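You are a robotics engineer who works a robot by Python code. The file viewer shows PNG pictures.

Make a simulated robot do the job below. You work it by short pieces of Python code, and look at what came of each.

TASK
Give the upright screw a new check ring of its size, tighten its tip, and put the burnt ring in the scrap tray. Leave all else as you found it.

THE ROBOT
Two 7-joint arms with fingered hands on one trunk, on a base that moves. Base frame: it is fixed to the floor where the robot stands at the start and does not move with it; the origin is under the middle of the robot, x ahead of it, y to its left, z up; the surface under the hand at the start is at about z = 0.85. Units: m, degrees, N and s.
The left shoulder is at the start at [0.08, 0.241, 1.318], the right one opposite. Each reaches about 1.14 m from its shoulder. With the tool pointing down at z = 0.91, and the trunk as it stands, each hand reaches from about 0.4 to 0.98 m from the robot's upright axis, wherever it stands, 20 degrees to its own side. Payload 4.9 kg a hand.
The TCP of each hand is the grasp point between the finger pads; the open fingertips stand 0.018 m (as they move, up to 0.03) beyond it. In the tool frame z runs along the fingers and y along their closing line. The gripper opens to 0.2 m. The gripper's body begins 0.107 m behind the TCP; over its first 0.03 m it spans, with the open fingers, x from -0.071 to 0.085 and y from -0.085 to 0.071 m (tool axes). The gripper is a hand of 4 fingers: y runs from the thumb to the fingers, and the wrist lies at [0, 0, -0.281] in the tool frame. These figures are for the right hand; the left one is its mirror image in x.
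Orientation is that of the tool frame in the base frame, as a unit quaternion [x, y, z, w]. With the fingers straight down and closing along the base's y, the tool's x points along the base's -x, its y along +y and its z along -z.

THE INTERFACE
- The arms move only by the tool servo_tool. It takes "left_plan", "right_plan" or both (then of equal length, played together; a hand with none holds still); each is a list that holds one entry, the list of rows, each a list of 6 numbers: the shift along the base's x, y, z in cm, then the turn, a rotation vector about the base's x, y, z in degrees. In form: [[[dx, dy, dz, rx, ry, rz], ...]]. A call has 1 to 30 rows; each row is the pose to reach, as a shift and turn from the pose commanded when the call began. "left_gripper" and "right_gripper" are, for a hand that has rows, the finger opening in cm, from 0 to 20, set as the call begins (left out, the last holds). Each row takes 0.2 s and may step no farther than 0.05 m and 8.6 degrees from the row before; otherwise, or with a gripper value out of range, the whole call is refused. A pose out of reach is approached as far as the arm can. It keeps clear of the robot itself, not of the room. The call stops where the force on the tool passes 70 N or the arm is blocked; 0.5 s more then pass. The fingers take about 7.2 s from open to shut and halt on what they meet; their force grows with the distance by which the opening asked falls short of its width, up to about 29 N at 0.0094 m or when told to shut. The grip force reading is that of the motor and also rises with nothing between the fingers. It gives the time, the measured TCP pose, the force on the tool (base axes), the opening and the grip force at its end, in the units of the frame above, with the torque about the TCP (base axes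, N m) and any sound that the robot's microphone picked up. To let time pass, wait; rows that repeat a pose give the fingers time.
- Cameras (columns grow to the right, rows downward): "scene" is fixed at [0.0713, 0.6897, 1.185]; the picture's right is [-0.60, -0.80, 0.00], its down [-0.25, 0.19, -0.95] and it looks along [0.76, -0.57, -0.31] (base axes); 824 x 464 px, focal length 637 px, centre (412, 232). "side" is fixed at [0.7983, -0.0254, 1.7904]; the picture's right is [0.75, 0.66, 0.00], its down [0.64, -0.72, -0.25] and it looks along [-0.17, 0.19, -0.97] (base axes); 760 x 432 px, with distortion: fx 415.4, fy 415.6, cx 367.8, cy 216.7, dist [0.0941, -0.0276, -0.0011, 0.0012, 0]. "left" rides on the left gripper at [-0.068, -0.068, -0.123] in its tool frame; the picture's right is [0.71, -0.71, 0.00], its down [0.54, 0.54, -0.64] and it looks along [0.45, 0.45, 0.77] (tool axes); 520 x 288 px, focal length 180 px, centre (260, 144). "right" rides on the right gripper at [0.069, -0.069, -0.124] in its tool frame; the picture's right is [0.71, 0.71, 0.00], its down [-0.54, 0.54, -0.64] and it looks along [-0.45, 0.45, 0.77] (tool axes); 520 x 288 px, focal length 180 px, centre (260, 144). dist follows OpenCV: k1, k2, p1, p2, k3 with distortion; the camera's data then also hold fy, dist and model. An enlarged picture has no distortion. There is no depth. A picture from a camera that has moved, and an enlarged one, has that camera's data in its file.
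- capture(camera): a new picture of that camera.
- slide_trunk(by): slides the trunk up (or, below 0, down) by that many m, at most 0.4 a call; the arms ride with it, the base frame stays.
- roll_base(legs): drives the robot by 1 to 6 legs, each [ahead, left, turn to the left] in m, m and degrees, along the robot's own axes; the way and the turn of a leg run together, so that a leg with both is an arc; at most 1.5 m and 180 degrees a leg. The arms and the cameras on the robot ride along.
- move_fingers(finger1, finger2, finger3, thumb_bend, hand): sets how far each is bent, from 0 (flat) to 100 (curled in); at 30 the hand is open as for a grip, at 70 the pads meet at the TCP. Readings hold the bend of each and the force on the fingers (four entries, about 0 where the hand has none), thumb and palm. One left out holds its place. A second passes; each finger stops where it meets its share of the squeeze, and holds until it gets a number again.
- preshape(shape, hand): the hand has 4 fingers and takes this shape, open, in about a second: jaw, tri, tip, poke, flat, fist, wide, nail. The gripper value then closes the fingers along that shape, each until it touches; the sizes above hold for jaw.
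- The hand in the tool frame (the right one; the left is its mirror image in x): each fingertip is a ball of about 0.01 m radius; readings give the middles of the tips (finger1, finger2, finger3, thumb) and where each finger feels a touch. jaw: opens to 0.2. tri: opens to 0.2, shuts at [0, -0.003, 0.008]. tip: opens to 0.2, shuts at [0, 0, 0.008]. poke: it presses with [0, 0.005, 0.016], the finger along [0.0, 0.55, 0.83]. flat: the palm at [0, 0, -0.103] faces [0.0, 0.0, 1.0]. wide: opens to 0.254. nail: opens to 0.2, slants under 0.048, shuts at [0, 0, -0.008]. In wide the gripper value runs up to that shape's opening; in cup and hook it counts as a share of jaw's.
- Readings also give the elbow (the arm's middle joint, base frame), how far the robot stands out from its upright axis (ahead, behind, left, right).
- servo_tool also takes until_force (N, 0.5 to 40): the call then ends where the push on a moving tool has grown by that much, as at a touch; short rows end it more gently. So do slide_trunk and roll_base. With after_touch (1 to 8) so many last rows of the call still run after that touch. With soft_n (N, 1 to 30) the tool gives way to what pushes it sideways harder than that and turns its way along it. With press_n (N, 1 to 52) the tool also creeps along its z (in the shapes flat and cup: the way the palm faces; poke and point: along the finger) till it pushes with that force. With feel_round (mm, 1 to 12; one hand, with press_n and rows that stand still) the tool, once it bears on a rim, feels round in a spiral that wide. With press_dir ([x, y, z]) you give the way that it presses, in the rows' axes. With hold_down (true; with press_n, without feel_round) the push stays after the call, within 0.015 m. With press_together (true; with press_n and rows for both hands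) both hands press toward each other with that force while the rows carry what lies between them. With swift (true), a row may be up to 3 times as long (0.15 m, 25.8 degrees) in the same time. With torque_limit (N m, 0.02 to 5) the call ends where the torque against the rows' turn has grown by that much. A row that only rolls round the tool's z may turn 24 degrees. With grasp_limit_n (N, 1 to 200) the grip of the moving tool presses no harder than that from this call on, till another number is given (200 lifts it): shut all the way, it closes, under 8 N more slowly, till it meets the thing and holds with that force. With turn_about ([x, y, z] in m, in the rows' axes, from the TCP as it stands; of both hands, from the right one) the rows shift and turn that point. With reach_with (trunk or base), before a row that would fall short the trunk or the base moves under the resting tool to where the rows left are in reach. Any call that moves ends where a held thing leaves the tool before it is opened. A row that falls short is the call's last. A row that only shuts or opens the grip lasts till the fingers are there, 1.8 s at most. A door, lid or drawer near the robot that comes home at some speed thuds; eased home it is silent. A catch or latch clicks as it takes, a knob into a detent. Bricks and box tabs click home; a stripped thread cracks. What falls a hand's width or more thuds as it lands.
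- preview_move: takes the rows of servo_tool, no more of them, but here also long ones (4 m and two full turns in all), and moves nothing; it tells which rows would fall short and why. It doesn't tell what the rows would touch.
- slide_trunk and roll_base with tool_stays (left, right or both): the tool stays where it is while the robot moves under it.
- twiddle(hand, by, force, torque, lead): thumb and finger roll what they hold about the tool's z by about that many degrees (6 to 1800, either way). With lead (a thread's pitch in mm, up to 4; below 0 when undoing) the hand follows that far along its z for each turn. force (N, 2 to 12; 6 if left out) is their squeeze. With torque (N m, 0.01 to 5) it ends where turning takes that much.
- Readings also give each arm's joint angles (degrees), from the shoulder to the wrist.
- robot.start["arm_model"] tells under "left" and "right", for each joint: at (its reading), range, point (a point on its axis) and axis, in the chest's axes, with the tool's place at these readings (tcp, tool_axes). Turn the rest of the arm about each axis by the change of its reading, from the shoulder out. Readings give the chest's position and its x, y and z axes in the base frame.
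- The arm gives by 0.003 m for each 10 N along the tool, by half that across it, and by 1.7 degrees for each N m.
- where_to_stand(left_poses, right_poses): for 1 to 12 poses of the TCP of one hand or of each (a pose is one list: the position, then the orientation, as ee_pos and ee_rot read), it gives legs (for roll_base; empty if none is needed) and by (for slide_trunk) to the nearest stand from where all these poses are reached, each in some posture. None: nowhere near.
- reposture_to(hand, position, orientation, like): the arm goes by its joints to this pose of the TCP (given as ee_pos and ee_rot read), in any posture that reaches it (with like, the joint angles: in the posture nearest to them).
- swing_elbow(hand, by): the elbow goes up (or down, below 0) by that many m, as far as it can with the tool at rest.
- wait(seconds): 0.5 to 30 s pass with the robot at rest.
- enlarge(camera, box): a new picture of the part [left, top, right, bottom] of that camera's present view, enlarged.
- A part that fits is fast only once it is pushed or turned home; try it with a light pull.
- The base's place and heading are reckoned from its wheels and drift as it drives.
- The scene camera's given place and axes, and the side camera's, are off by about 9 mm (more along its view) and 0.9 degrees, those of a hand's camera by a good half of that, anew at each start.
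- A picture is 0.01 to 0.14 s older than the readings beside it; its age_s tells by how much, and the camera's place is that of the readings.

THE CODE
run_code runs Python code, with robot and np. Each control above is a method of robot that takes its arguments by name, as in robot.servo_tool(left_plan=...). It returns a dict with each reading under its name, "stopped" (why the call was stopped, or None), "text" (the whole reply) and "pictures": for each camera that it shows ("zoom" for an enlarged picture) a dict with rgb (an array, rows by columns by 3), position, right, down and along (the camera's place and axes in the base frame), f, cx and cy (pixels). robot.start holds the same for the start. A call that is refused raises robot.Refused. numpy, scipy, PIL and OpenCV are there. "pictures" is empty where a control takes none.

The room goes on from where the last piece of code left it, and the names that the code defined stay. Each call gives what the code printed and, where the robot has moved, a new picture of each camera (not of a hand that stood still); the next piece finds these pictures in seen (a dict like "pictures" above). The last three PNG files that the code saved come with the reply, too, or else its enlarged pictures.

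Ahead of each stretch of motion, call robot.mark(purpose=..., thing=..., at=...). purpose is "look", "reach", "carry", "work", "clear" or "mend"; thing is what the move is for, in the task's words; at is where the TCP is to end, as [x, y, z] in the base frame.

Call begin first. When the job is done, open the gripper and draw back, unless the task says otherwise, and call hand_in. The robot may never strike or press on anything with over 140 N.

Request:
begin()

```text
The code runs in /workdir/runs/start0.
time_s: 0.0
left_ee_pos: [0.6654, 0.2577, 1.0587]
left_ee_rot: [0.0, 1.0, 0.0, -0.001]
left_force: [0.7, -0.8, -0.6]
left_torque: [0.01, 0.02, 0.01]
left_grip_width: 0.2
left_grip_force: 0.1
left_shape: jaw
left_bend: [30.0, 30.0, 30.0, 30.0]
left_finger forces: [0.1, 0.0, 0.1, 0.1, 0.0, 0.1]
left_fingertips: [[-0.1096, -0.0002, 0.0083], [0.0, 0.11, 0.0082], [0.11, 0.0, 0.0084], [0.0004, -0.1091, 0.0078]]
left_joint angles: [47.7, 69.4, -68.4, 106.6, 74.5, -115.4, 141.3]
left_elbow: [0.3952, 0.5279, 1.1732]
right_ee_pos: [0.6383, -0.2264, 1.0152]
right_ee_rot: [0.001, 1.0, 0.001, 0.0]
right_force: [-0.1, -0.7, 0.0]
right_torque: [0.0, 0.02, -0.01]
right_grip_width: 0.1997
right_grip_force: 0.1
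right_shape: jaw
right_bend: [30.0, 30.0, 30.0, 30.0]
right_finger forces: [0.0, 0.0, 0.1, 0.1, 0.1, 0.0]
right_fingertips: [[0.1097, 0.0006, 0.0082], [0.0009, 0.109, 0.008], [-0.1087, 0.0003, 0.0083], [-0.0007, -0.1097, 0.0072]]
right_joint angles: [49.6, 71.1, -77.6, 111.5, 75.9, -107.8, -32.4]
right_elbow: [0.3873, -0.5389, 1.1818]
trunk travel left (down, up): [-0.336, 0.504]
robot x, y, heading: [0.003, -0.0001, -0.2]
stands out: [0.787, 0.3, 0.621, 0.628]
chest position: [0.0063, -0.0005, 1.3175]
chest axes: [[1.0, 0.0, -0.0048], [0.0, 1.0, 0.0], [0.0048, 0.0, 1.0]]
at 0 s; pictures: scene, right, left, side
```

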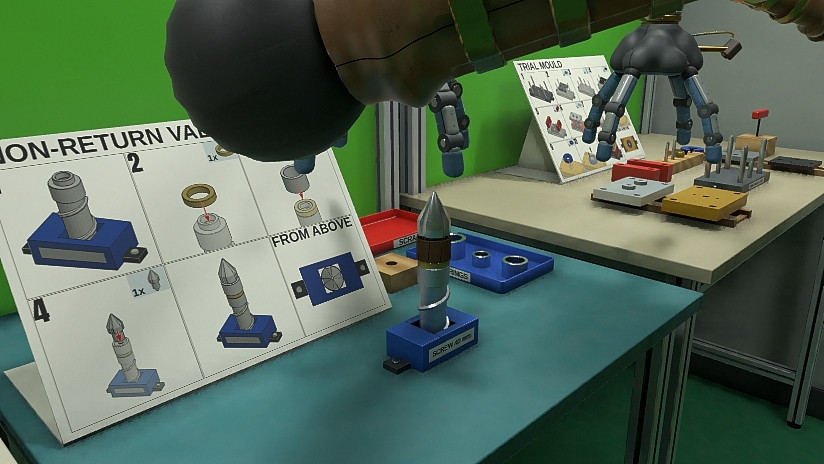

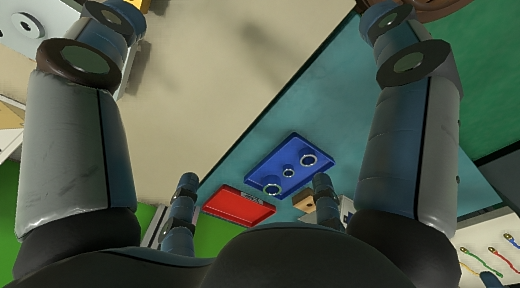

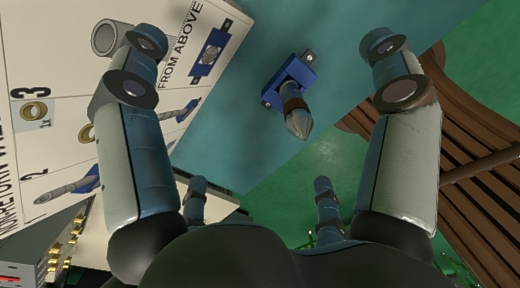

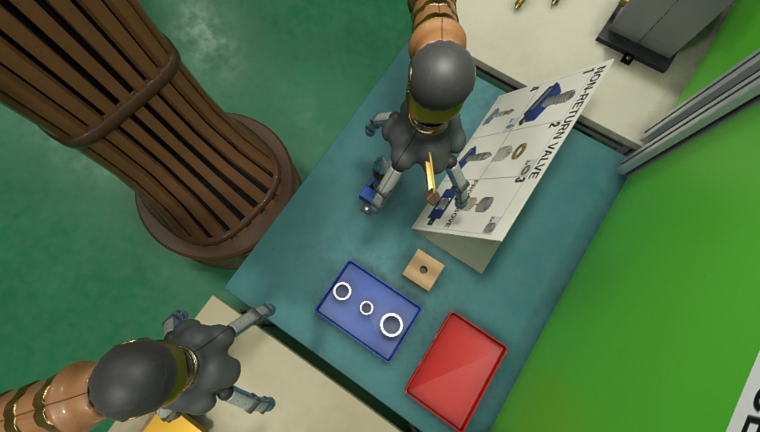

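```python
from PIL import Image
import cv2
print(robot.start.keys())
for c,p in robot.start['pictures'].items():
    print(c,{k:v for k,v in p.items() if k!='rgb'})
print(robot.start['arm_model'])
def zoom(cam,box,name=None):
    r=robot.enlarge(camera=cam,box=box)
    p=r['pictures']['zoom']
    if name: Image.fromarray(p['rgb']).save(name)
    return p
z1=zoom('scene',[0,110,400,450],'a.png')
z2=zoom('scene',[370,180,510,380],'b.png')
z3=zoom('scene',[350,195,570,305],'c.png')
print(z1['rgb'].shape,{k:v for k,v in z2.items() if k!='rgb'})
```

```text
dict_keys(['stopped', 'text', 'time_s', 'left_ee_pos', 'left_ee_rot', 'left_force', 'left_torque', 'left_grip_width', 'left_grip_force', 'left_shape', 'left_bend', 'left_finger forces', 'left_fingertips', 'left_joint angles', 'left_elbow', 'right_ee_pos', 'right_ee_rot', 'right_force', 'right_torque', 'right_grip_width', 'right_grip_force', 'right_shape', 'right_bend', 'right_finger forces', 'right_fingertips', 'right_joint angles', 'right_elbow', 'trunk travel left (down, up)', 'robot x, y, heading', 'stands out', 'chest position', 'chest axes', 'pictures', 'arm_model'])
scene {'position': array([0.0713, 0.6897, 1.185 ]), 'right': array([-0.6008, -0.7994,  0.    ]), 'down': array([-0.2513,  0.1889, -0.9493]), 'along': array([ 0.7589, -0.5703, -0.3144]), 'f': 637.4, 'cx': 412.0, 'cy': 232.0, 'age_s': 0.034}
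right {'position': array([ 0.5681, -0.2957,  1.1395]), 'right': array([-0.7064,  0.7078, -0.0012]), 'down': array([0.5419, 0.542 , 0.6423]), 'along': array([ 0.4553,  0.4531, -0.7665]), 'f': 179.5, 'cx': 260.0, 'cy': 144.0, 'age_s': 0.049}
left {'position': array([0.7336, 0.1918, 1.1826]), 'right': array([-0.7072, -0.707 , -0.0008]), 'down': array([-0.5413,  0.5407,  0.6439]), 'along': array([-0.4548,  0.4559, -0.7651]), 'f': 179.5, 'cx': 260.0, 'cy': 144.0, 'age_s': 0.017}
side {'position': array([ 0.7983, -0.0254,  1.7904]), 'right': array([0.7494, 0.6622, 0.    ]), 'down': array([ 0.6406, -0.725 , -0.253 ]), 'along': array([-0.1675,  0.1896, -0.9675]), 'f': 415.4, 'cx': 367.8, 'cy': 216.7, 'fy': 415.6, 'dist': array([ 0.0941, -0.0276, -0.0011,  0.0012,  0.    ]), 'model': 'radial', 'age_s': 0.036}
{'left': {'at': [47.73, 69.43, -68.36, 106.61, 74.51, -115.42, 141.35], 'range': [[-107.0, 107.0], [-66.0, 124.0], [-147.0, 147.0], [2.0, 147.0], [-164.0, 164.0], [-115.0, 115.0], [-172.0, 172.0]], 'point': [[0.0731, 0.2409, 0.1108], [0.0736, 0.2409, 0.0005], [0.1583, 0.3339, -0.0462], [0.388, 0.5288, -0.1408], [0.4962, 0.4569, -0.0931], [0.6536, 0.2589, 0.0287], [0.6542, 0.2589, -0.0413]], 'axis': [[-0.0048, 0.0, 1.0], [0.74, -0.6726, 0.0036], [-0.6314, -0.6928, 0.3482], [0.0574, -0.4896, -0.87], [-0.5605, 0.7054, -0.434], [-0.7808, -0.6247, -0.0069], [-0.0087, -0.0002, 1.0]], 'slides': [False, False, False, False, False, False, False], 'tcp': [0.656, 0.2589, -0.252], 'tool_axes': [[-1.0, -0.0001, -0.0087], [-0.0001, 1.0, 0.0002], [0.0087, 0.0002, -1.0]]}, 'right': {'at': [49.56, 71.05, -77.61, 111.5, 75.89, -107.82, -32.37], 'range': [[-107.0, 107.0], [-66.0, 124.0], [-147.0, 147.0], [2.0, 147.0], [-164.0, 164.0], [-115.0, 115.0], [-172.0, 172.0]], 'point': [[0.0731, -0.241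, 0.1108], [0.0736, -0.241, 0.0005], [0.1561, -0.3376, -0.0427], [0.3813, -0.5389, -0.1348], [0.4839, -0.4516, -0.1031], [0.6264, -0.2259, -0.016], [0.627, -0.226, -0.086]], 'axis': [[0.0048, 0.0, -1.0], [-0.7611, -0.6486, -0.0037], [0.6151, -0.7199, -0.3217], [0.0379, -0.3806, 0.924], [0.5074, 0.8039, 0.3103], [0.8442, -0.536, 0.0084], [0.0095, -0.0007, -1.0]], 'slides': [False, False, False, False, False, False, False], 'tcp': [0.629, -0.2261, -0.2967], 'tool_axes': [[-1.0, 0.0007, -0.0095], [0.0007, 1.0, -0.0007], [0.0095, -0.0007, -1.0]]}}
(464, 824, 3) {'position': array([0.0713, 0.6897, 1.185 ]), 'right': array([-0.6008, -0.7994,  0.    ]), 'down': array([-0.2513,  0.1889, -0.9493]), 'along': array([ 0.7589, -0.5703, -0.3144]), 'f': 1478.8, 'cx': 347.0, 'cy': 120.6, 'age_s': 0.034}
at 0 s; pictures: a.png, b.png, c.png
```

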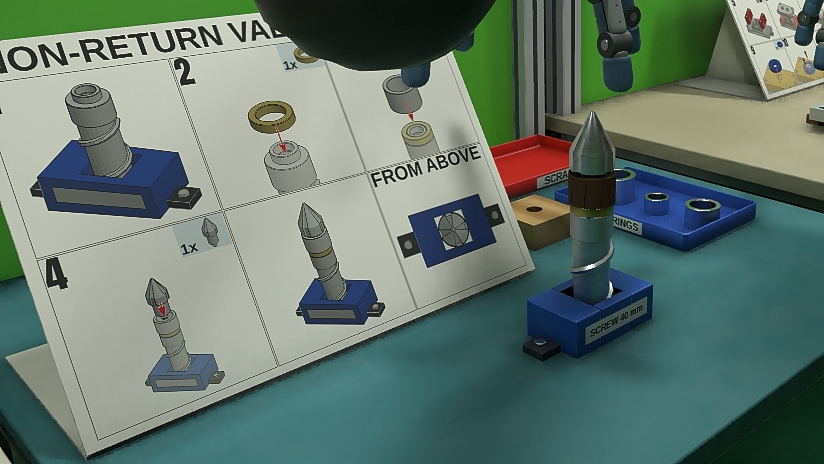

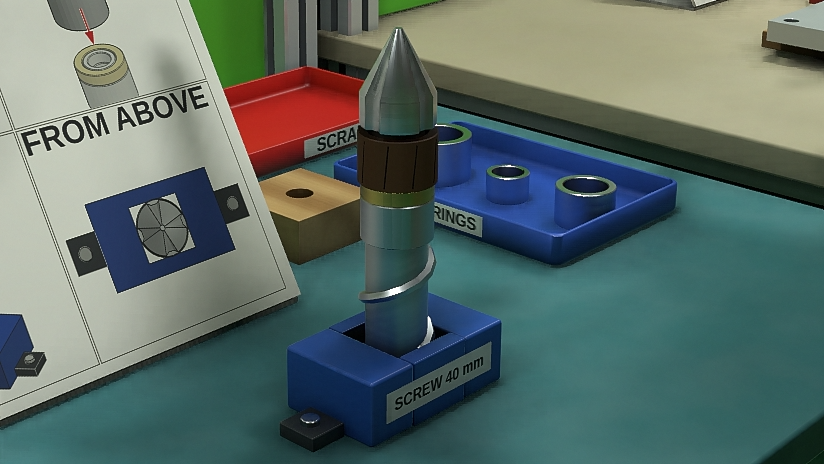

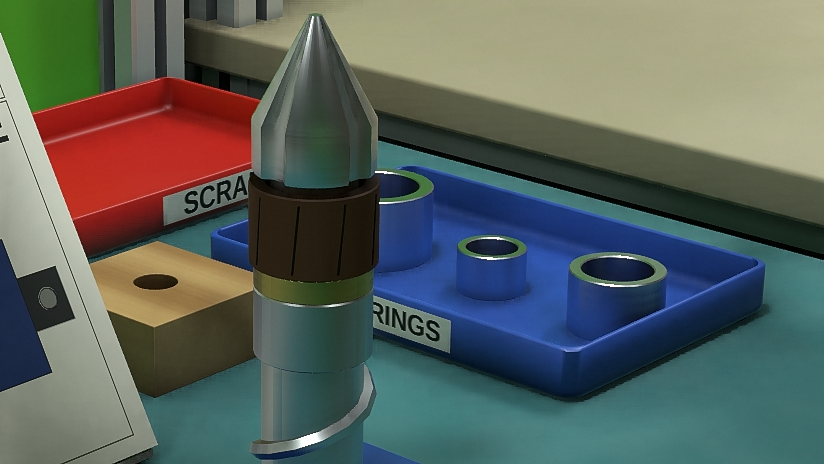

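```python
z4=zoom('side',[300,230,520,432],'a.png')
z5=zoom('side',[400,50,630,280],'b.png')
z6=zoom('scene',[20,250,300,410],'c.png')
```

```text
at 0 s; pictures: a.png, b.png, c.png
```

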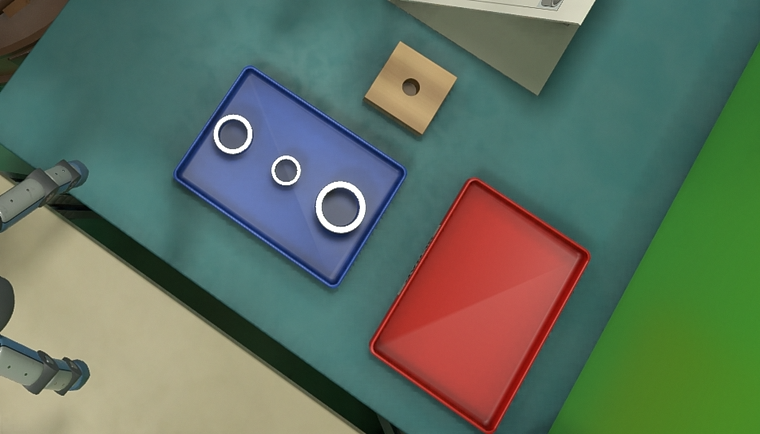

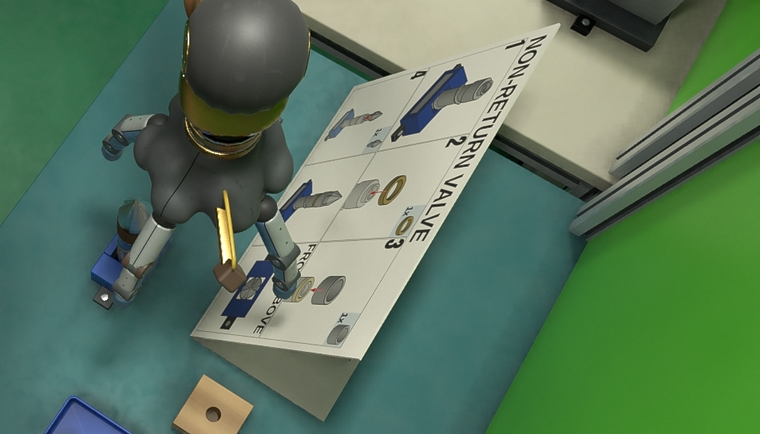

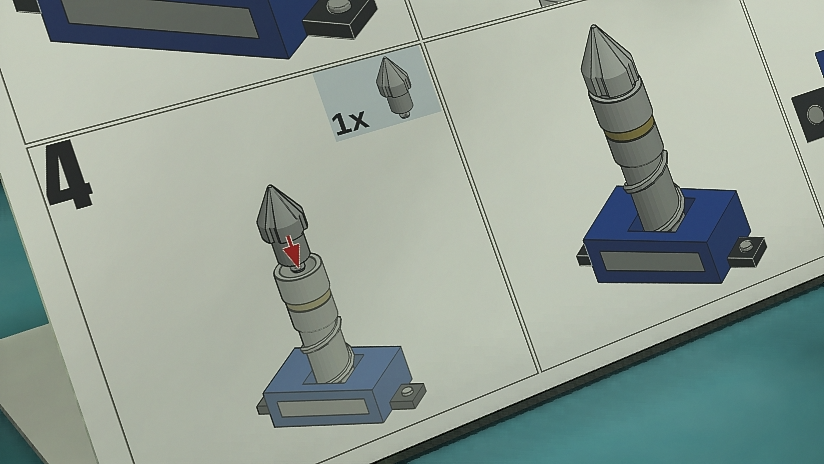

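```python
z7=zoom('left',[235,40,355,150],'a.png')
z8=zoom('left',[0,0,260,220],'b.png')
z9=zoom('right',[195,120,355,235],'c.png')
```

```text
at 0 s; pictures: a.png, b.png, c.png
```

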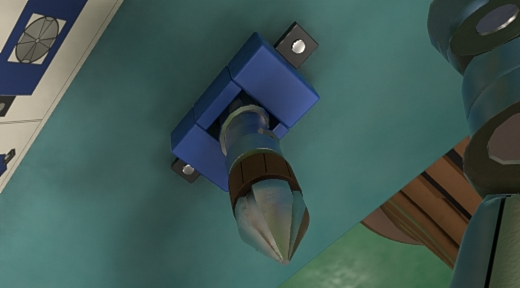

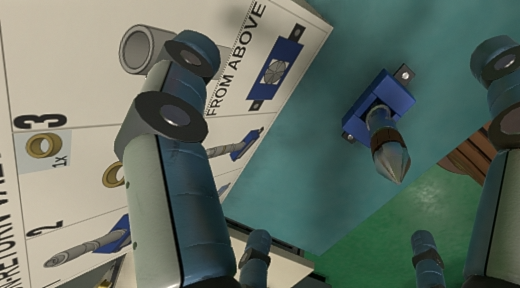

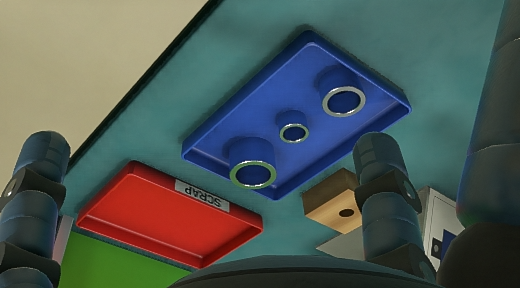

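```python
def ray(p,u,v):
    if 'dist' in p and p.get('dist') is not None:
        K=np.array([[p['f'],0,p['cx']],[0,p.get('fy',p['f']),p['cy']],[0,0,1]])
        x,y=cv2.undistortPoints(np.array([[[u,v]]],float),K,np.array(p['dist']))[0,0]
    else:
        x=(u-p['cx'])/p['f']; y=(v-p['cy'])/p['f']
    d=np.array(p['right'])*x+np.array(p['down'])*y+np.array(p['along'])
    return np.array(p['position']),d/np.linalg.norm(d)
def onz(p,u,v,z):
    o,d=ray(p,u,v); return o+d*(z-o[2])/d[2]
def tri(*obs):
    A=np.zeros((3,3));b=np.zeros(3);rs=[]
    for p,u,v in obs:
        o,d=ray(p,u,v);M=np.eye(3)-np.outer(d,d);A+=M;b+=M@o;rs.append((o,M))
    X=np.linalg.solve(A,b)
    return X,[float(np.linalg.norm(M@(X-o))) for o,M in rs]
def proj(p,X):
    d=np.array(X)-p['position'];z=d@p['along']
    return np.array([p['cx']+p['f']*(d@p['right'])/z,p['cy']+p['f']*(d@p['down'])/z])
np.set_printoptions(precision=4,suppress=True)
def big(p,name,s=2):
    im=Image.fromarray(p['rgb']); im.resize((im.width*s,im.height*s),Image.LANCZOS).save(name)
s1=zoom('side',[310,245,450,365]);big(s1,'a.png')
s2=zoom('side',[340,145,420,220]);big(s2,'b.png')
s3=zoom('scene',[385,185,485,295]);big(s3,'c.png')
```

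```text
at 0 s; pictures: a.png, b.png, c.png
```

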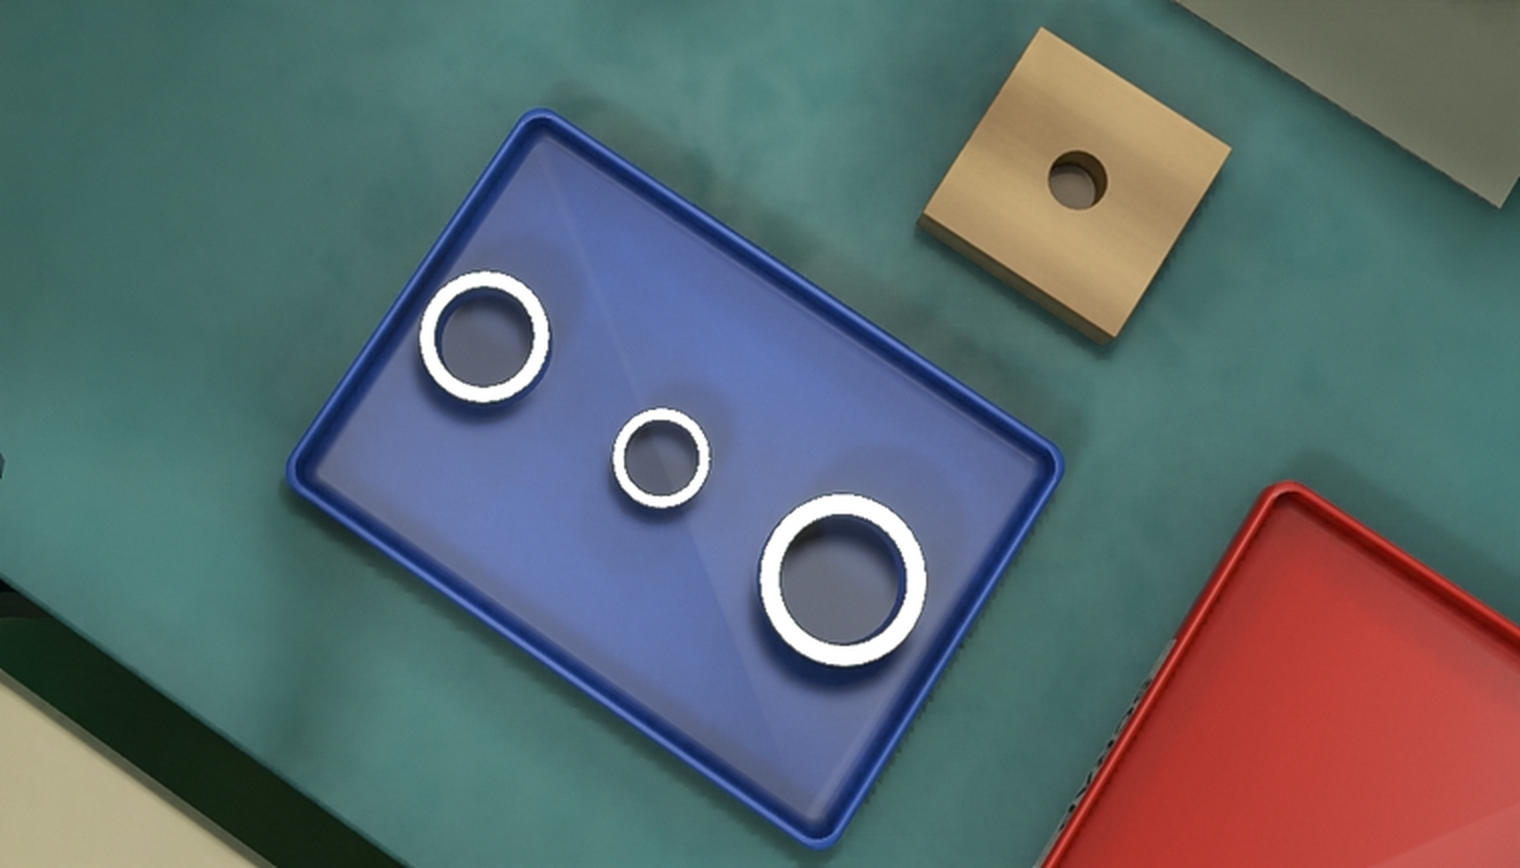

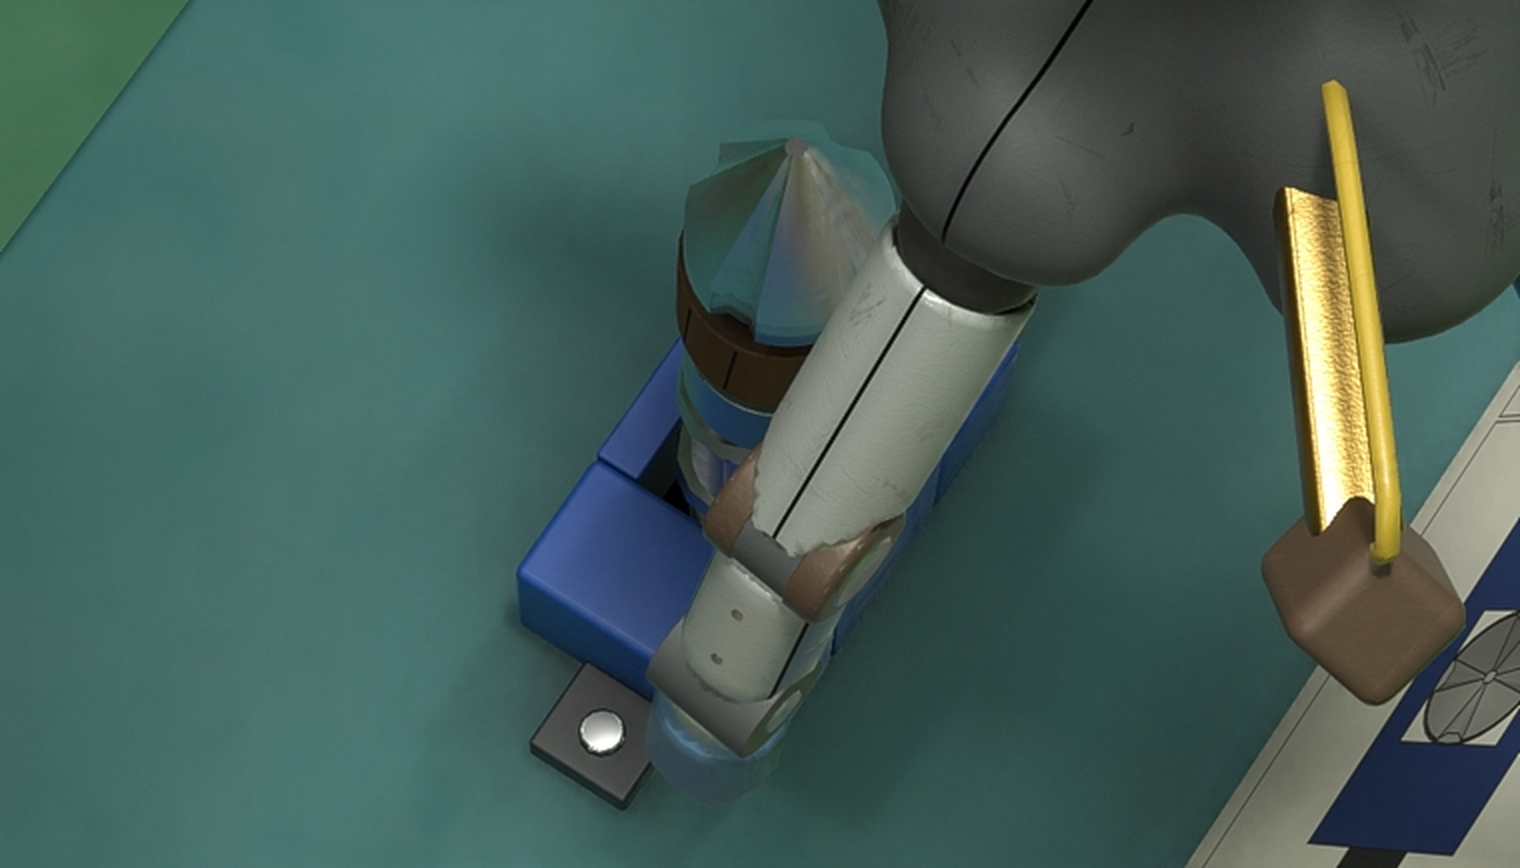

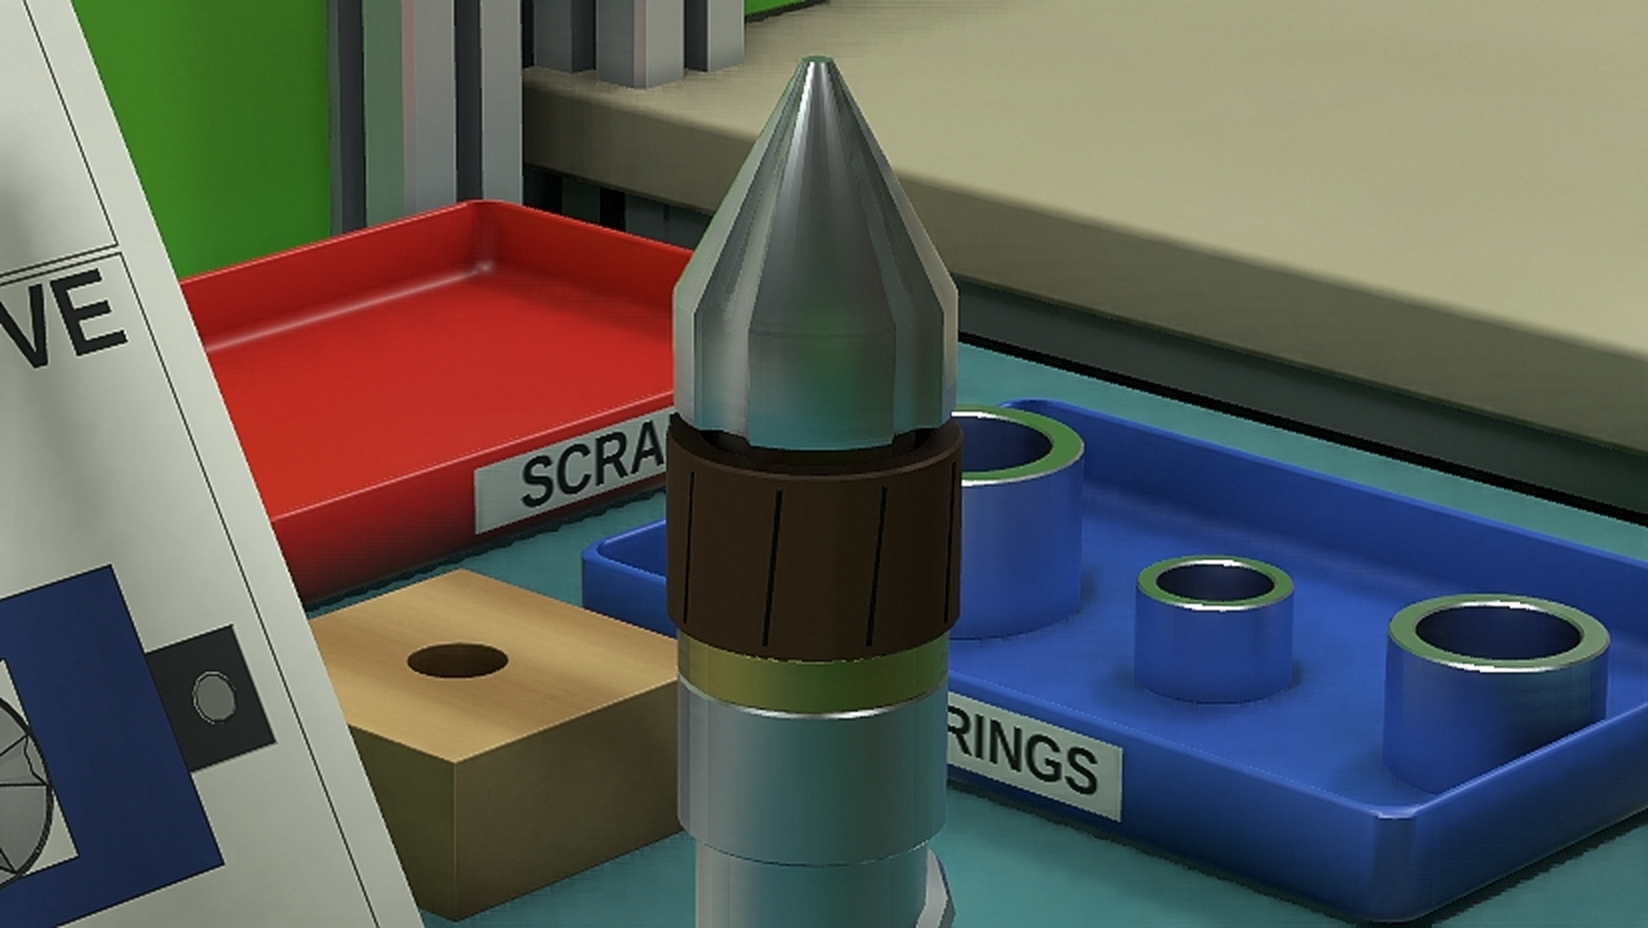

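```python
l1=zoom('left',[245,45,345,145]);big(l1,'a.png',3)
r1=zoom('right',[240,130,345,220]);big(r1,'b.png',3)
s4=zoom('scene',[375,285,495,380]);big(s4,'c.png')
```

```text
at 0 s; pictures: a.png, b.png, c.png
```

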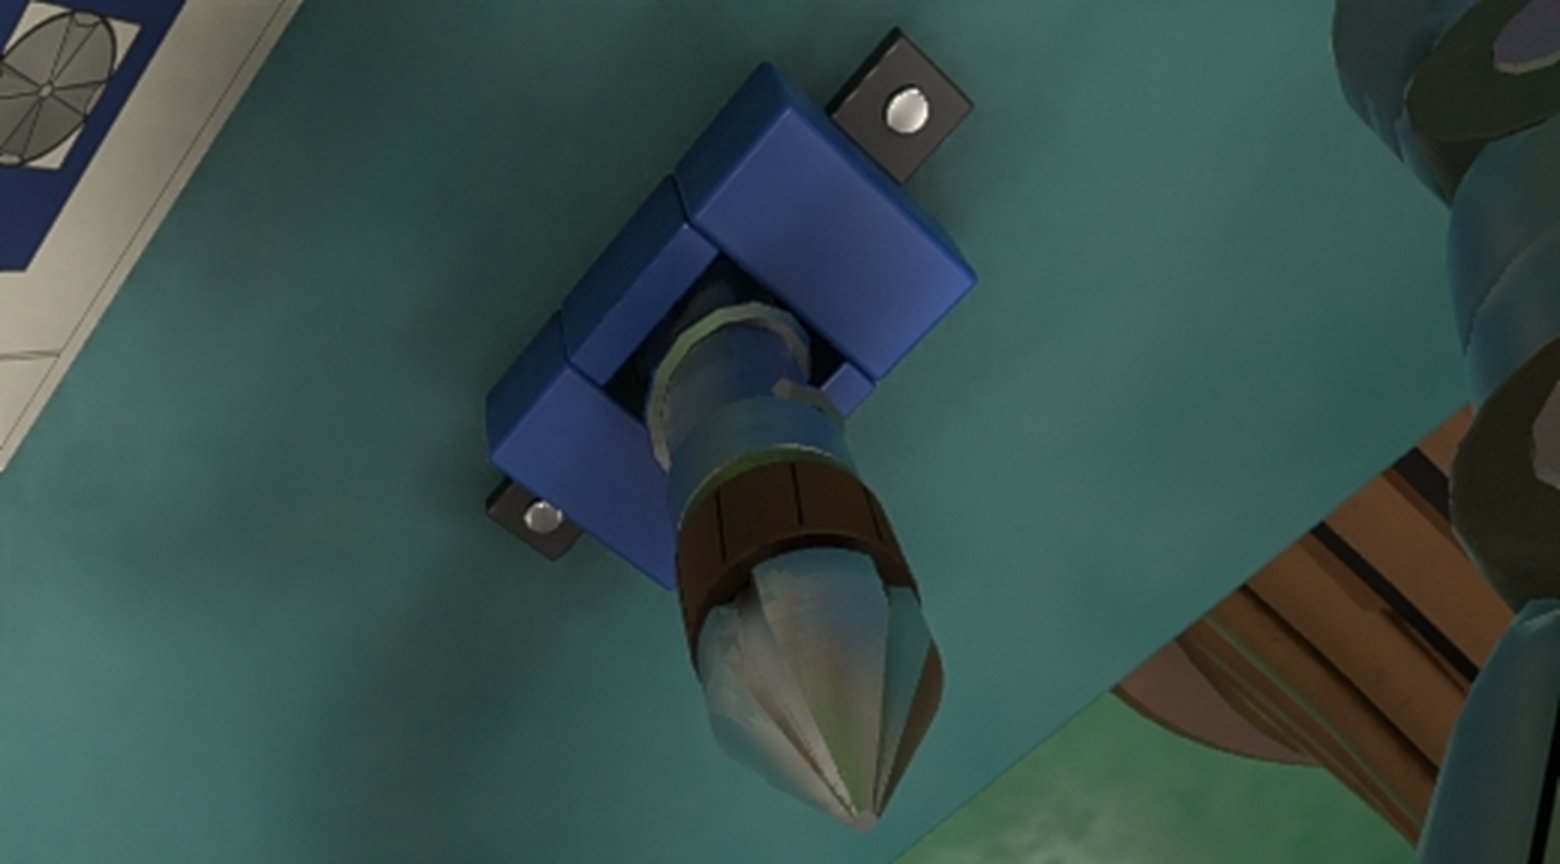

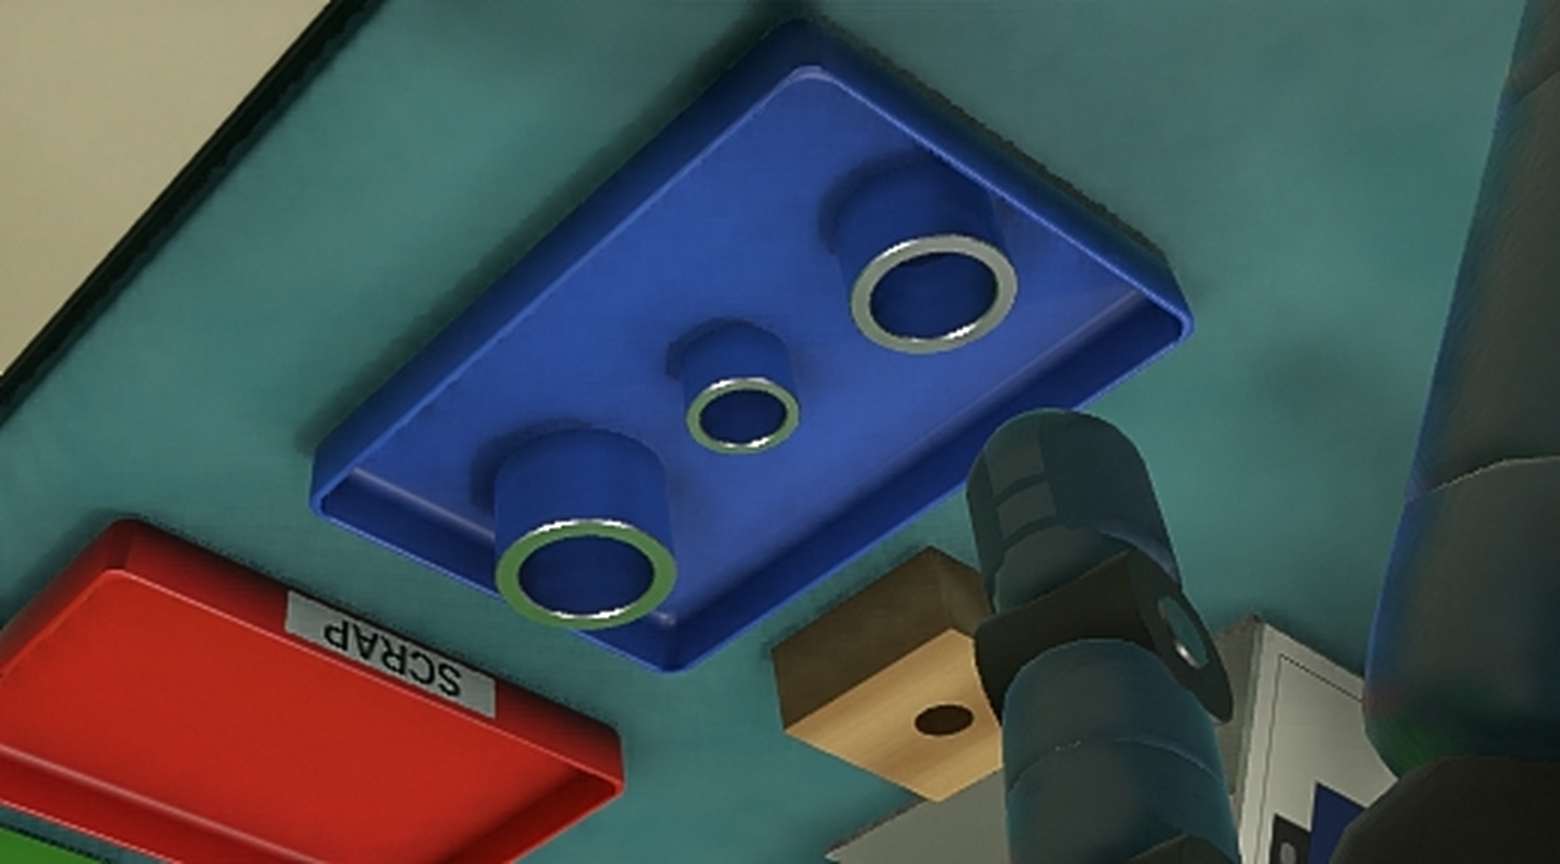

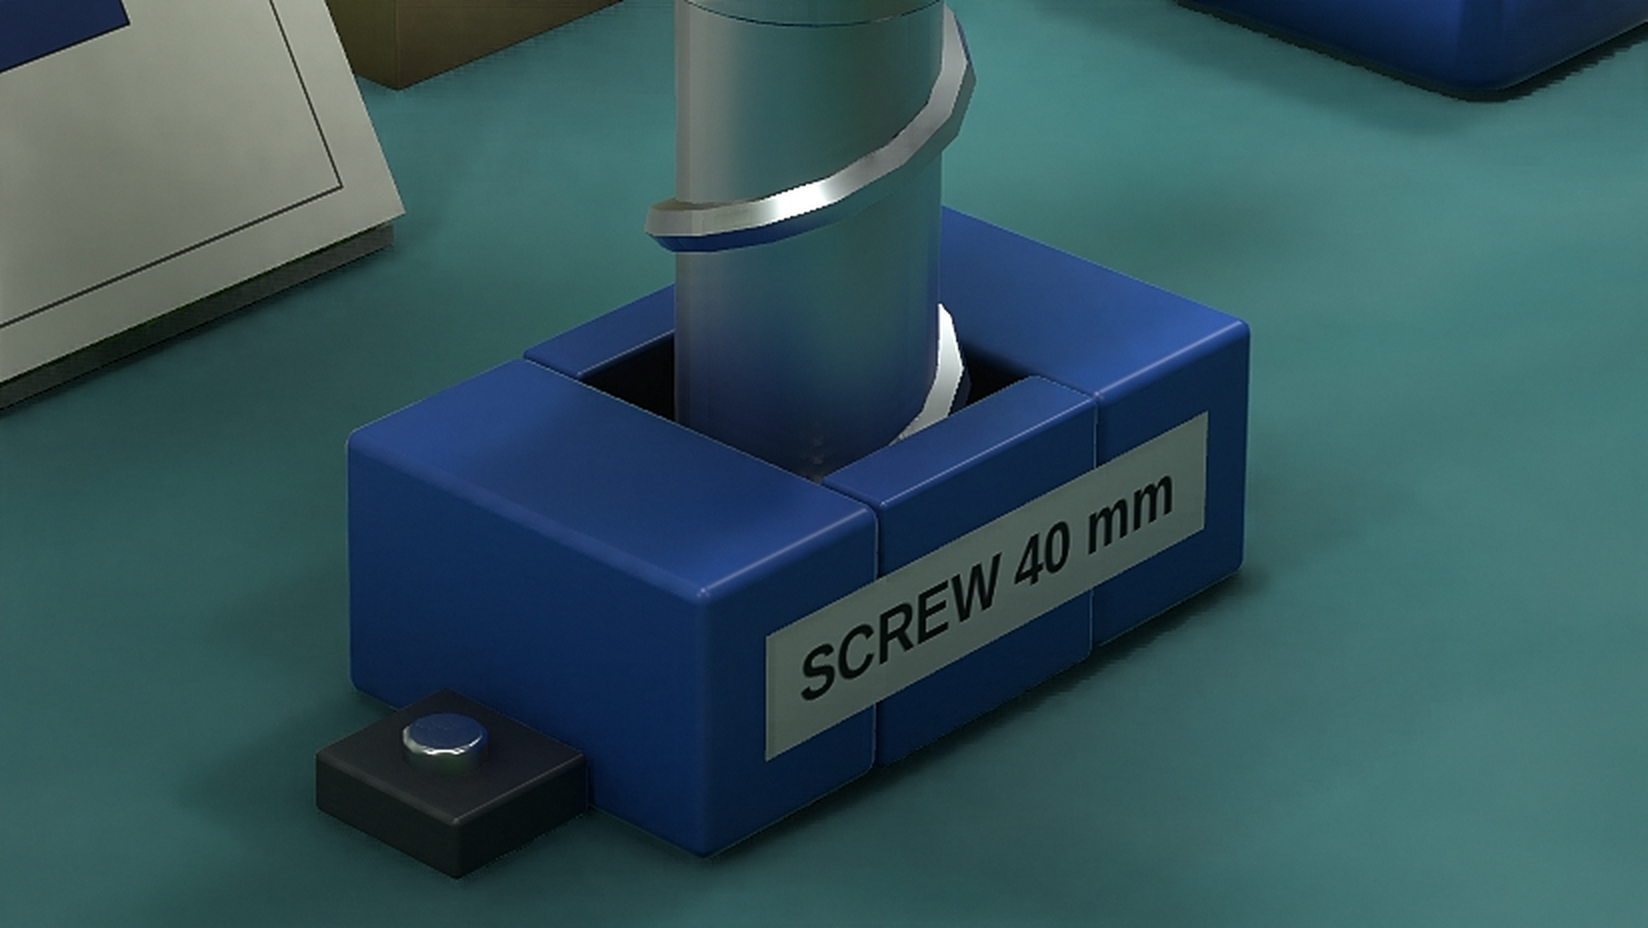

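```python
from scipy.spatial.transform import Rotation as Rot
from scipy.optimize import least_squares
OBS=[]
def ob(name,cam,p,u,v,s=1,sig=1.0):
    OBS.append((name,cam,{k:p[k] for k in ('position','right','down','along','f','cx','cy')},u/s,v/s,sig))
ob('apex','scene',s3,818,60,2);ob('apex','side',s2,796,147,2);ob('apex','left',l1,864,821,3)
ob('boltL','scene',s4,445,733,2);ob('boltL','left',l1,543,517,3)
ob('boltR','side',s2,602,731,2);ob('boltR','left',l1,908,111,3)
ob('rM','side',s1,485,337,2);ob('rM','scene',s3,1498,633,2);ob('rM','right',r1,933,293,3)
ob('rS','side',s1,662,457,2);ob('rS','scene',s3,1216,583,2);ob('rS','right',r1,743,416,3)
ob('rL','side',s1,843,580,2);ob('rL','right',r1,586,574,3)
ob('hole','side',s1,1078,180,2);ob('hole','scene',s3,458,660,2);ob('hole','right',r1,944,720,3)
ob('b-+','side',s1,1042,28,2);ob('b-+','scene',s3,457,762,2)
ob('b+-','side',s1,1115,337,2);ob('b+-','scene',s3,460,570,2);ob('b+-','right',r1,785,731,3)
ob('b++','side',s1,1231,150,2);ob('b++','right',r1,938,801,3)
ob('b--','side',s1,922,213,2);ob('b--','right',r1,948,629,3)
# vice top corners
ob('v--','side',s2,519,573,2,2);ob('v--','scene',s4,1247,321,2,2);ob('v--','left',l1,976,279,3,2)
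ob('v++','scene',s4,349,434,2,2);ob('v++','left',l1,490,458,3,2)
CAMS=['scene','side','left','right']
def cam_corr(p,c):
    R=np.stack([p['right'],p['down'],p['along']],1)
    R2=R@Rot.from_rotvec(c[3:]).as_matrix()
    q=dict(p);q['position']=np.array(p['position'])+R@c[:3];q['right'],q['down'],q['along']=R2.T
    return q
KNOWN={}
def BA(verbose=True,extra=None):
    global CC,PT
    names=sorted({o[0] for o in OBS})
    X0=[]
    for n in names:
        oo=[(o[2],o[3],o[4]) for o in OBS if o[0]==n]
        X0.append(KNOWN[n][0] if n in KNOWN else tri(*oo)[0])
    def res(x,det=False):
        cc={c:x[6*i:6*i+6] for i,c in enumerate(CAMS)};P=dict(zip(names,x[24:].reshape(-1,3)))
        r=[];D=[]
        for c in CAMS:
            k=1 if c in('scene','side') else .55
            r+=list(cc[c][:3]/(k*np.array([.005,.005,.008])))+list(cc[c][3:]/(k*np.radians(.55)))
        for n,c,p,u,v,s in OBS:
            q=cam_corr(p,cc[c]);e=proj(q,P[n])-[u,v]
            dist=(P[n]-q['position'])@q['along']
            sg=np.hypot(s*.7,0.0003*q['f']/dist)
            r+=list(e/sg);D.append((n,c,e*dist/q['f']*1000))
        for n,(X,s) in KNOWN.items():
            if n in P: r+=list((P[n]-X)/s)
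        if extra: r+=list(extra(P))
        return (cc,P,D) if det else np.array(r)
    sol=least_squares(res,np.r_[np.zeros(24),np.ravel(X0)],x_scale=.001)
    CC,PT,D=res(sol.x,True)
    sd=np.sqrt(np.diag(np.linalg.inv(sol.jac.T@sol.jac)))[24:].reshape(-1,3)
    if verbose:
        for c in CAMS: print(c,CC[c][:3]*1000,np.degrees(CC[c][3:]))
        for n,s in zip(names,sd): print(n,PT[n],(s*1000).round(1))
        print('cost',sol.cost,[(n,c,e.round(1)) for n,c,e in D if np.linalg.norm(e)>.8])
BA()
def C(cam,p): return cam_corr(p,CC[cam])
f1=zoom('scene',[560,60,760,180]);big(f1,'a.png')
f2=zoom('scene',[280,80,490,190]);big(f2,'b.png')
f3=zoom('side',[150,290,300,432]);big(f3,'c.png')
```

```text
scene [ 1.5309 -0.6712 -7.0811] [0.2516 0.8163 0.6558]
side [-0.3725 -1.7313 -1.3245] [ 0.4949 -0.0113 -0.0422]
left [-0.0203 -2.4344 -5.5497] [ 0.2943  0.1563 -0.0118]
right [ 2.1287 -0.0544  2.6491] [ 0.0973  0.2875 -0.1297]
apex [0.5978 0.2474 1.0084] [2.3 2.6 2.7]
b++ [0.8348 0.1978 0.8405] [2.7 3.1 4.1]
b+- [0.8446 0.1291 0.8398] [2.7 2.9 3.8]
b-+ [0.7653 0.1881 0.8404] [2.5 2.9 3.5]
b-- [0.7752 0.1183 0.8408] [2.5 2.9 3.9]
boltL [0.5908 0.3092 0.8211] [2.6 3.  3.3]
boltR [0.6062 0.1859 0.8222] [2.7 2.7 4.8]
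hole [0.8049 0.1587 0.8404] [2.6 2.9 3.7]
rL [0.8287 0.0176 0.8456] [2.7 2.8 3.8]
rM [0.6984 0.     0.8392] [2.4 2.7 3.7]
rS [0.7634 0.0091 0.8327] [2.5 2.8 3.9]
v++ [0.6212 0.3004 0.8453] [2.6 3.  3.3]
v-- [0.5757 0.1949 0.8457] [2.5 2.7 3.3]
cost 8.056261283087387 [('v++', 'left', array([-0.9,  0.1]))]
at 0 s; pictures: a.png, b.png, c.png
```

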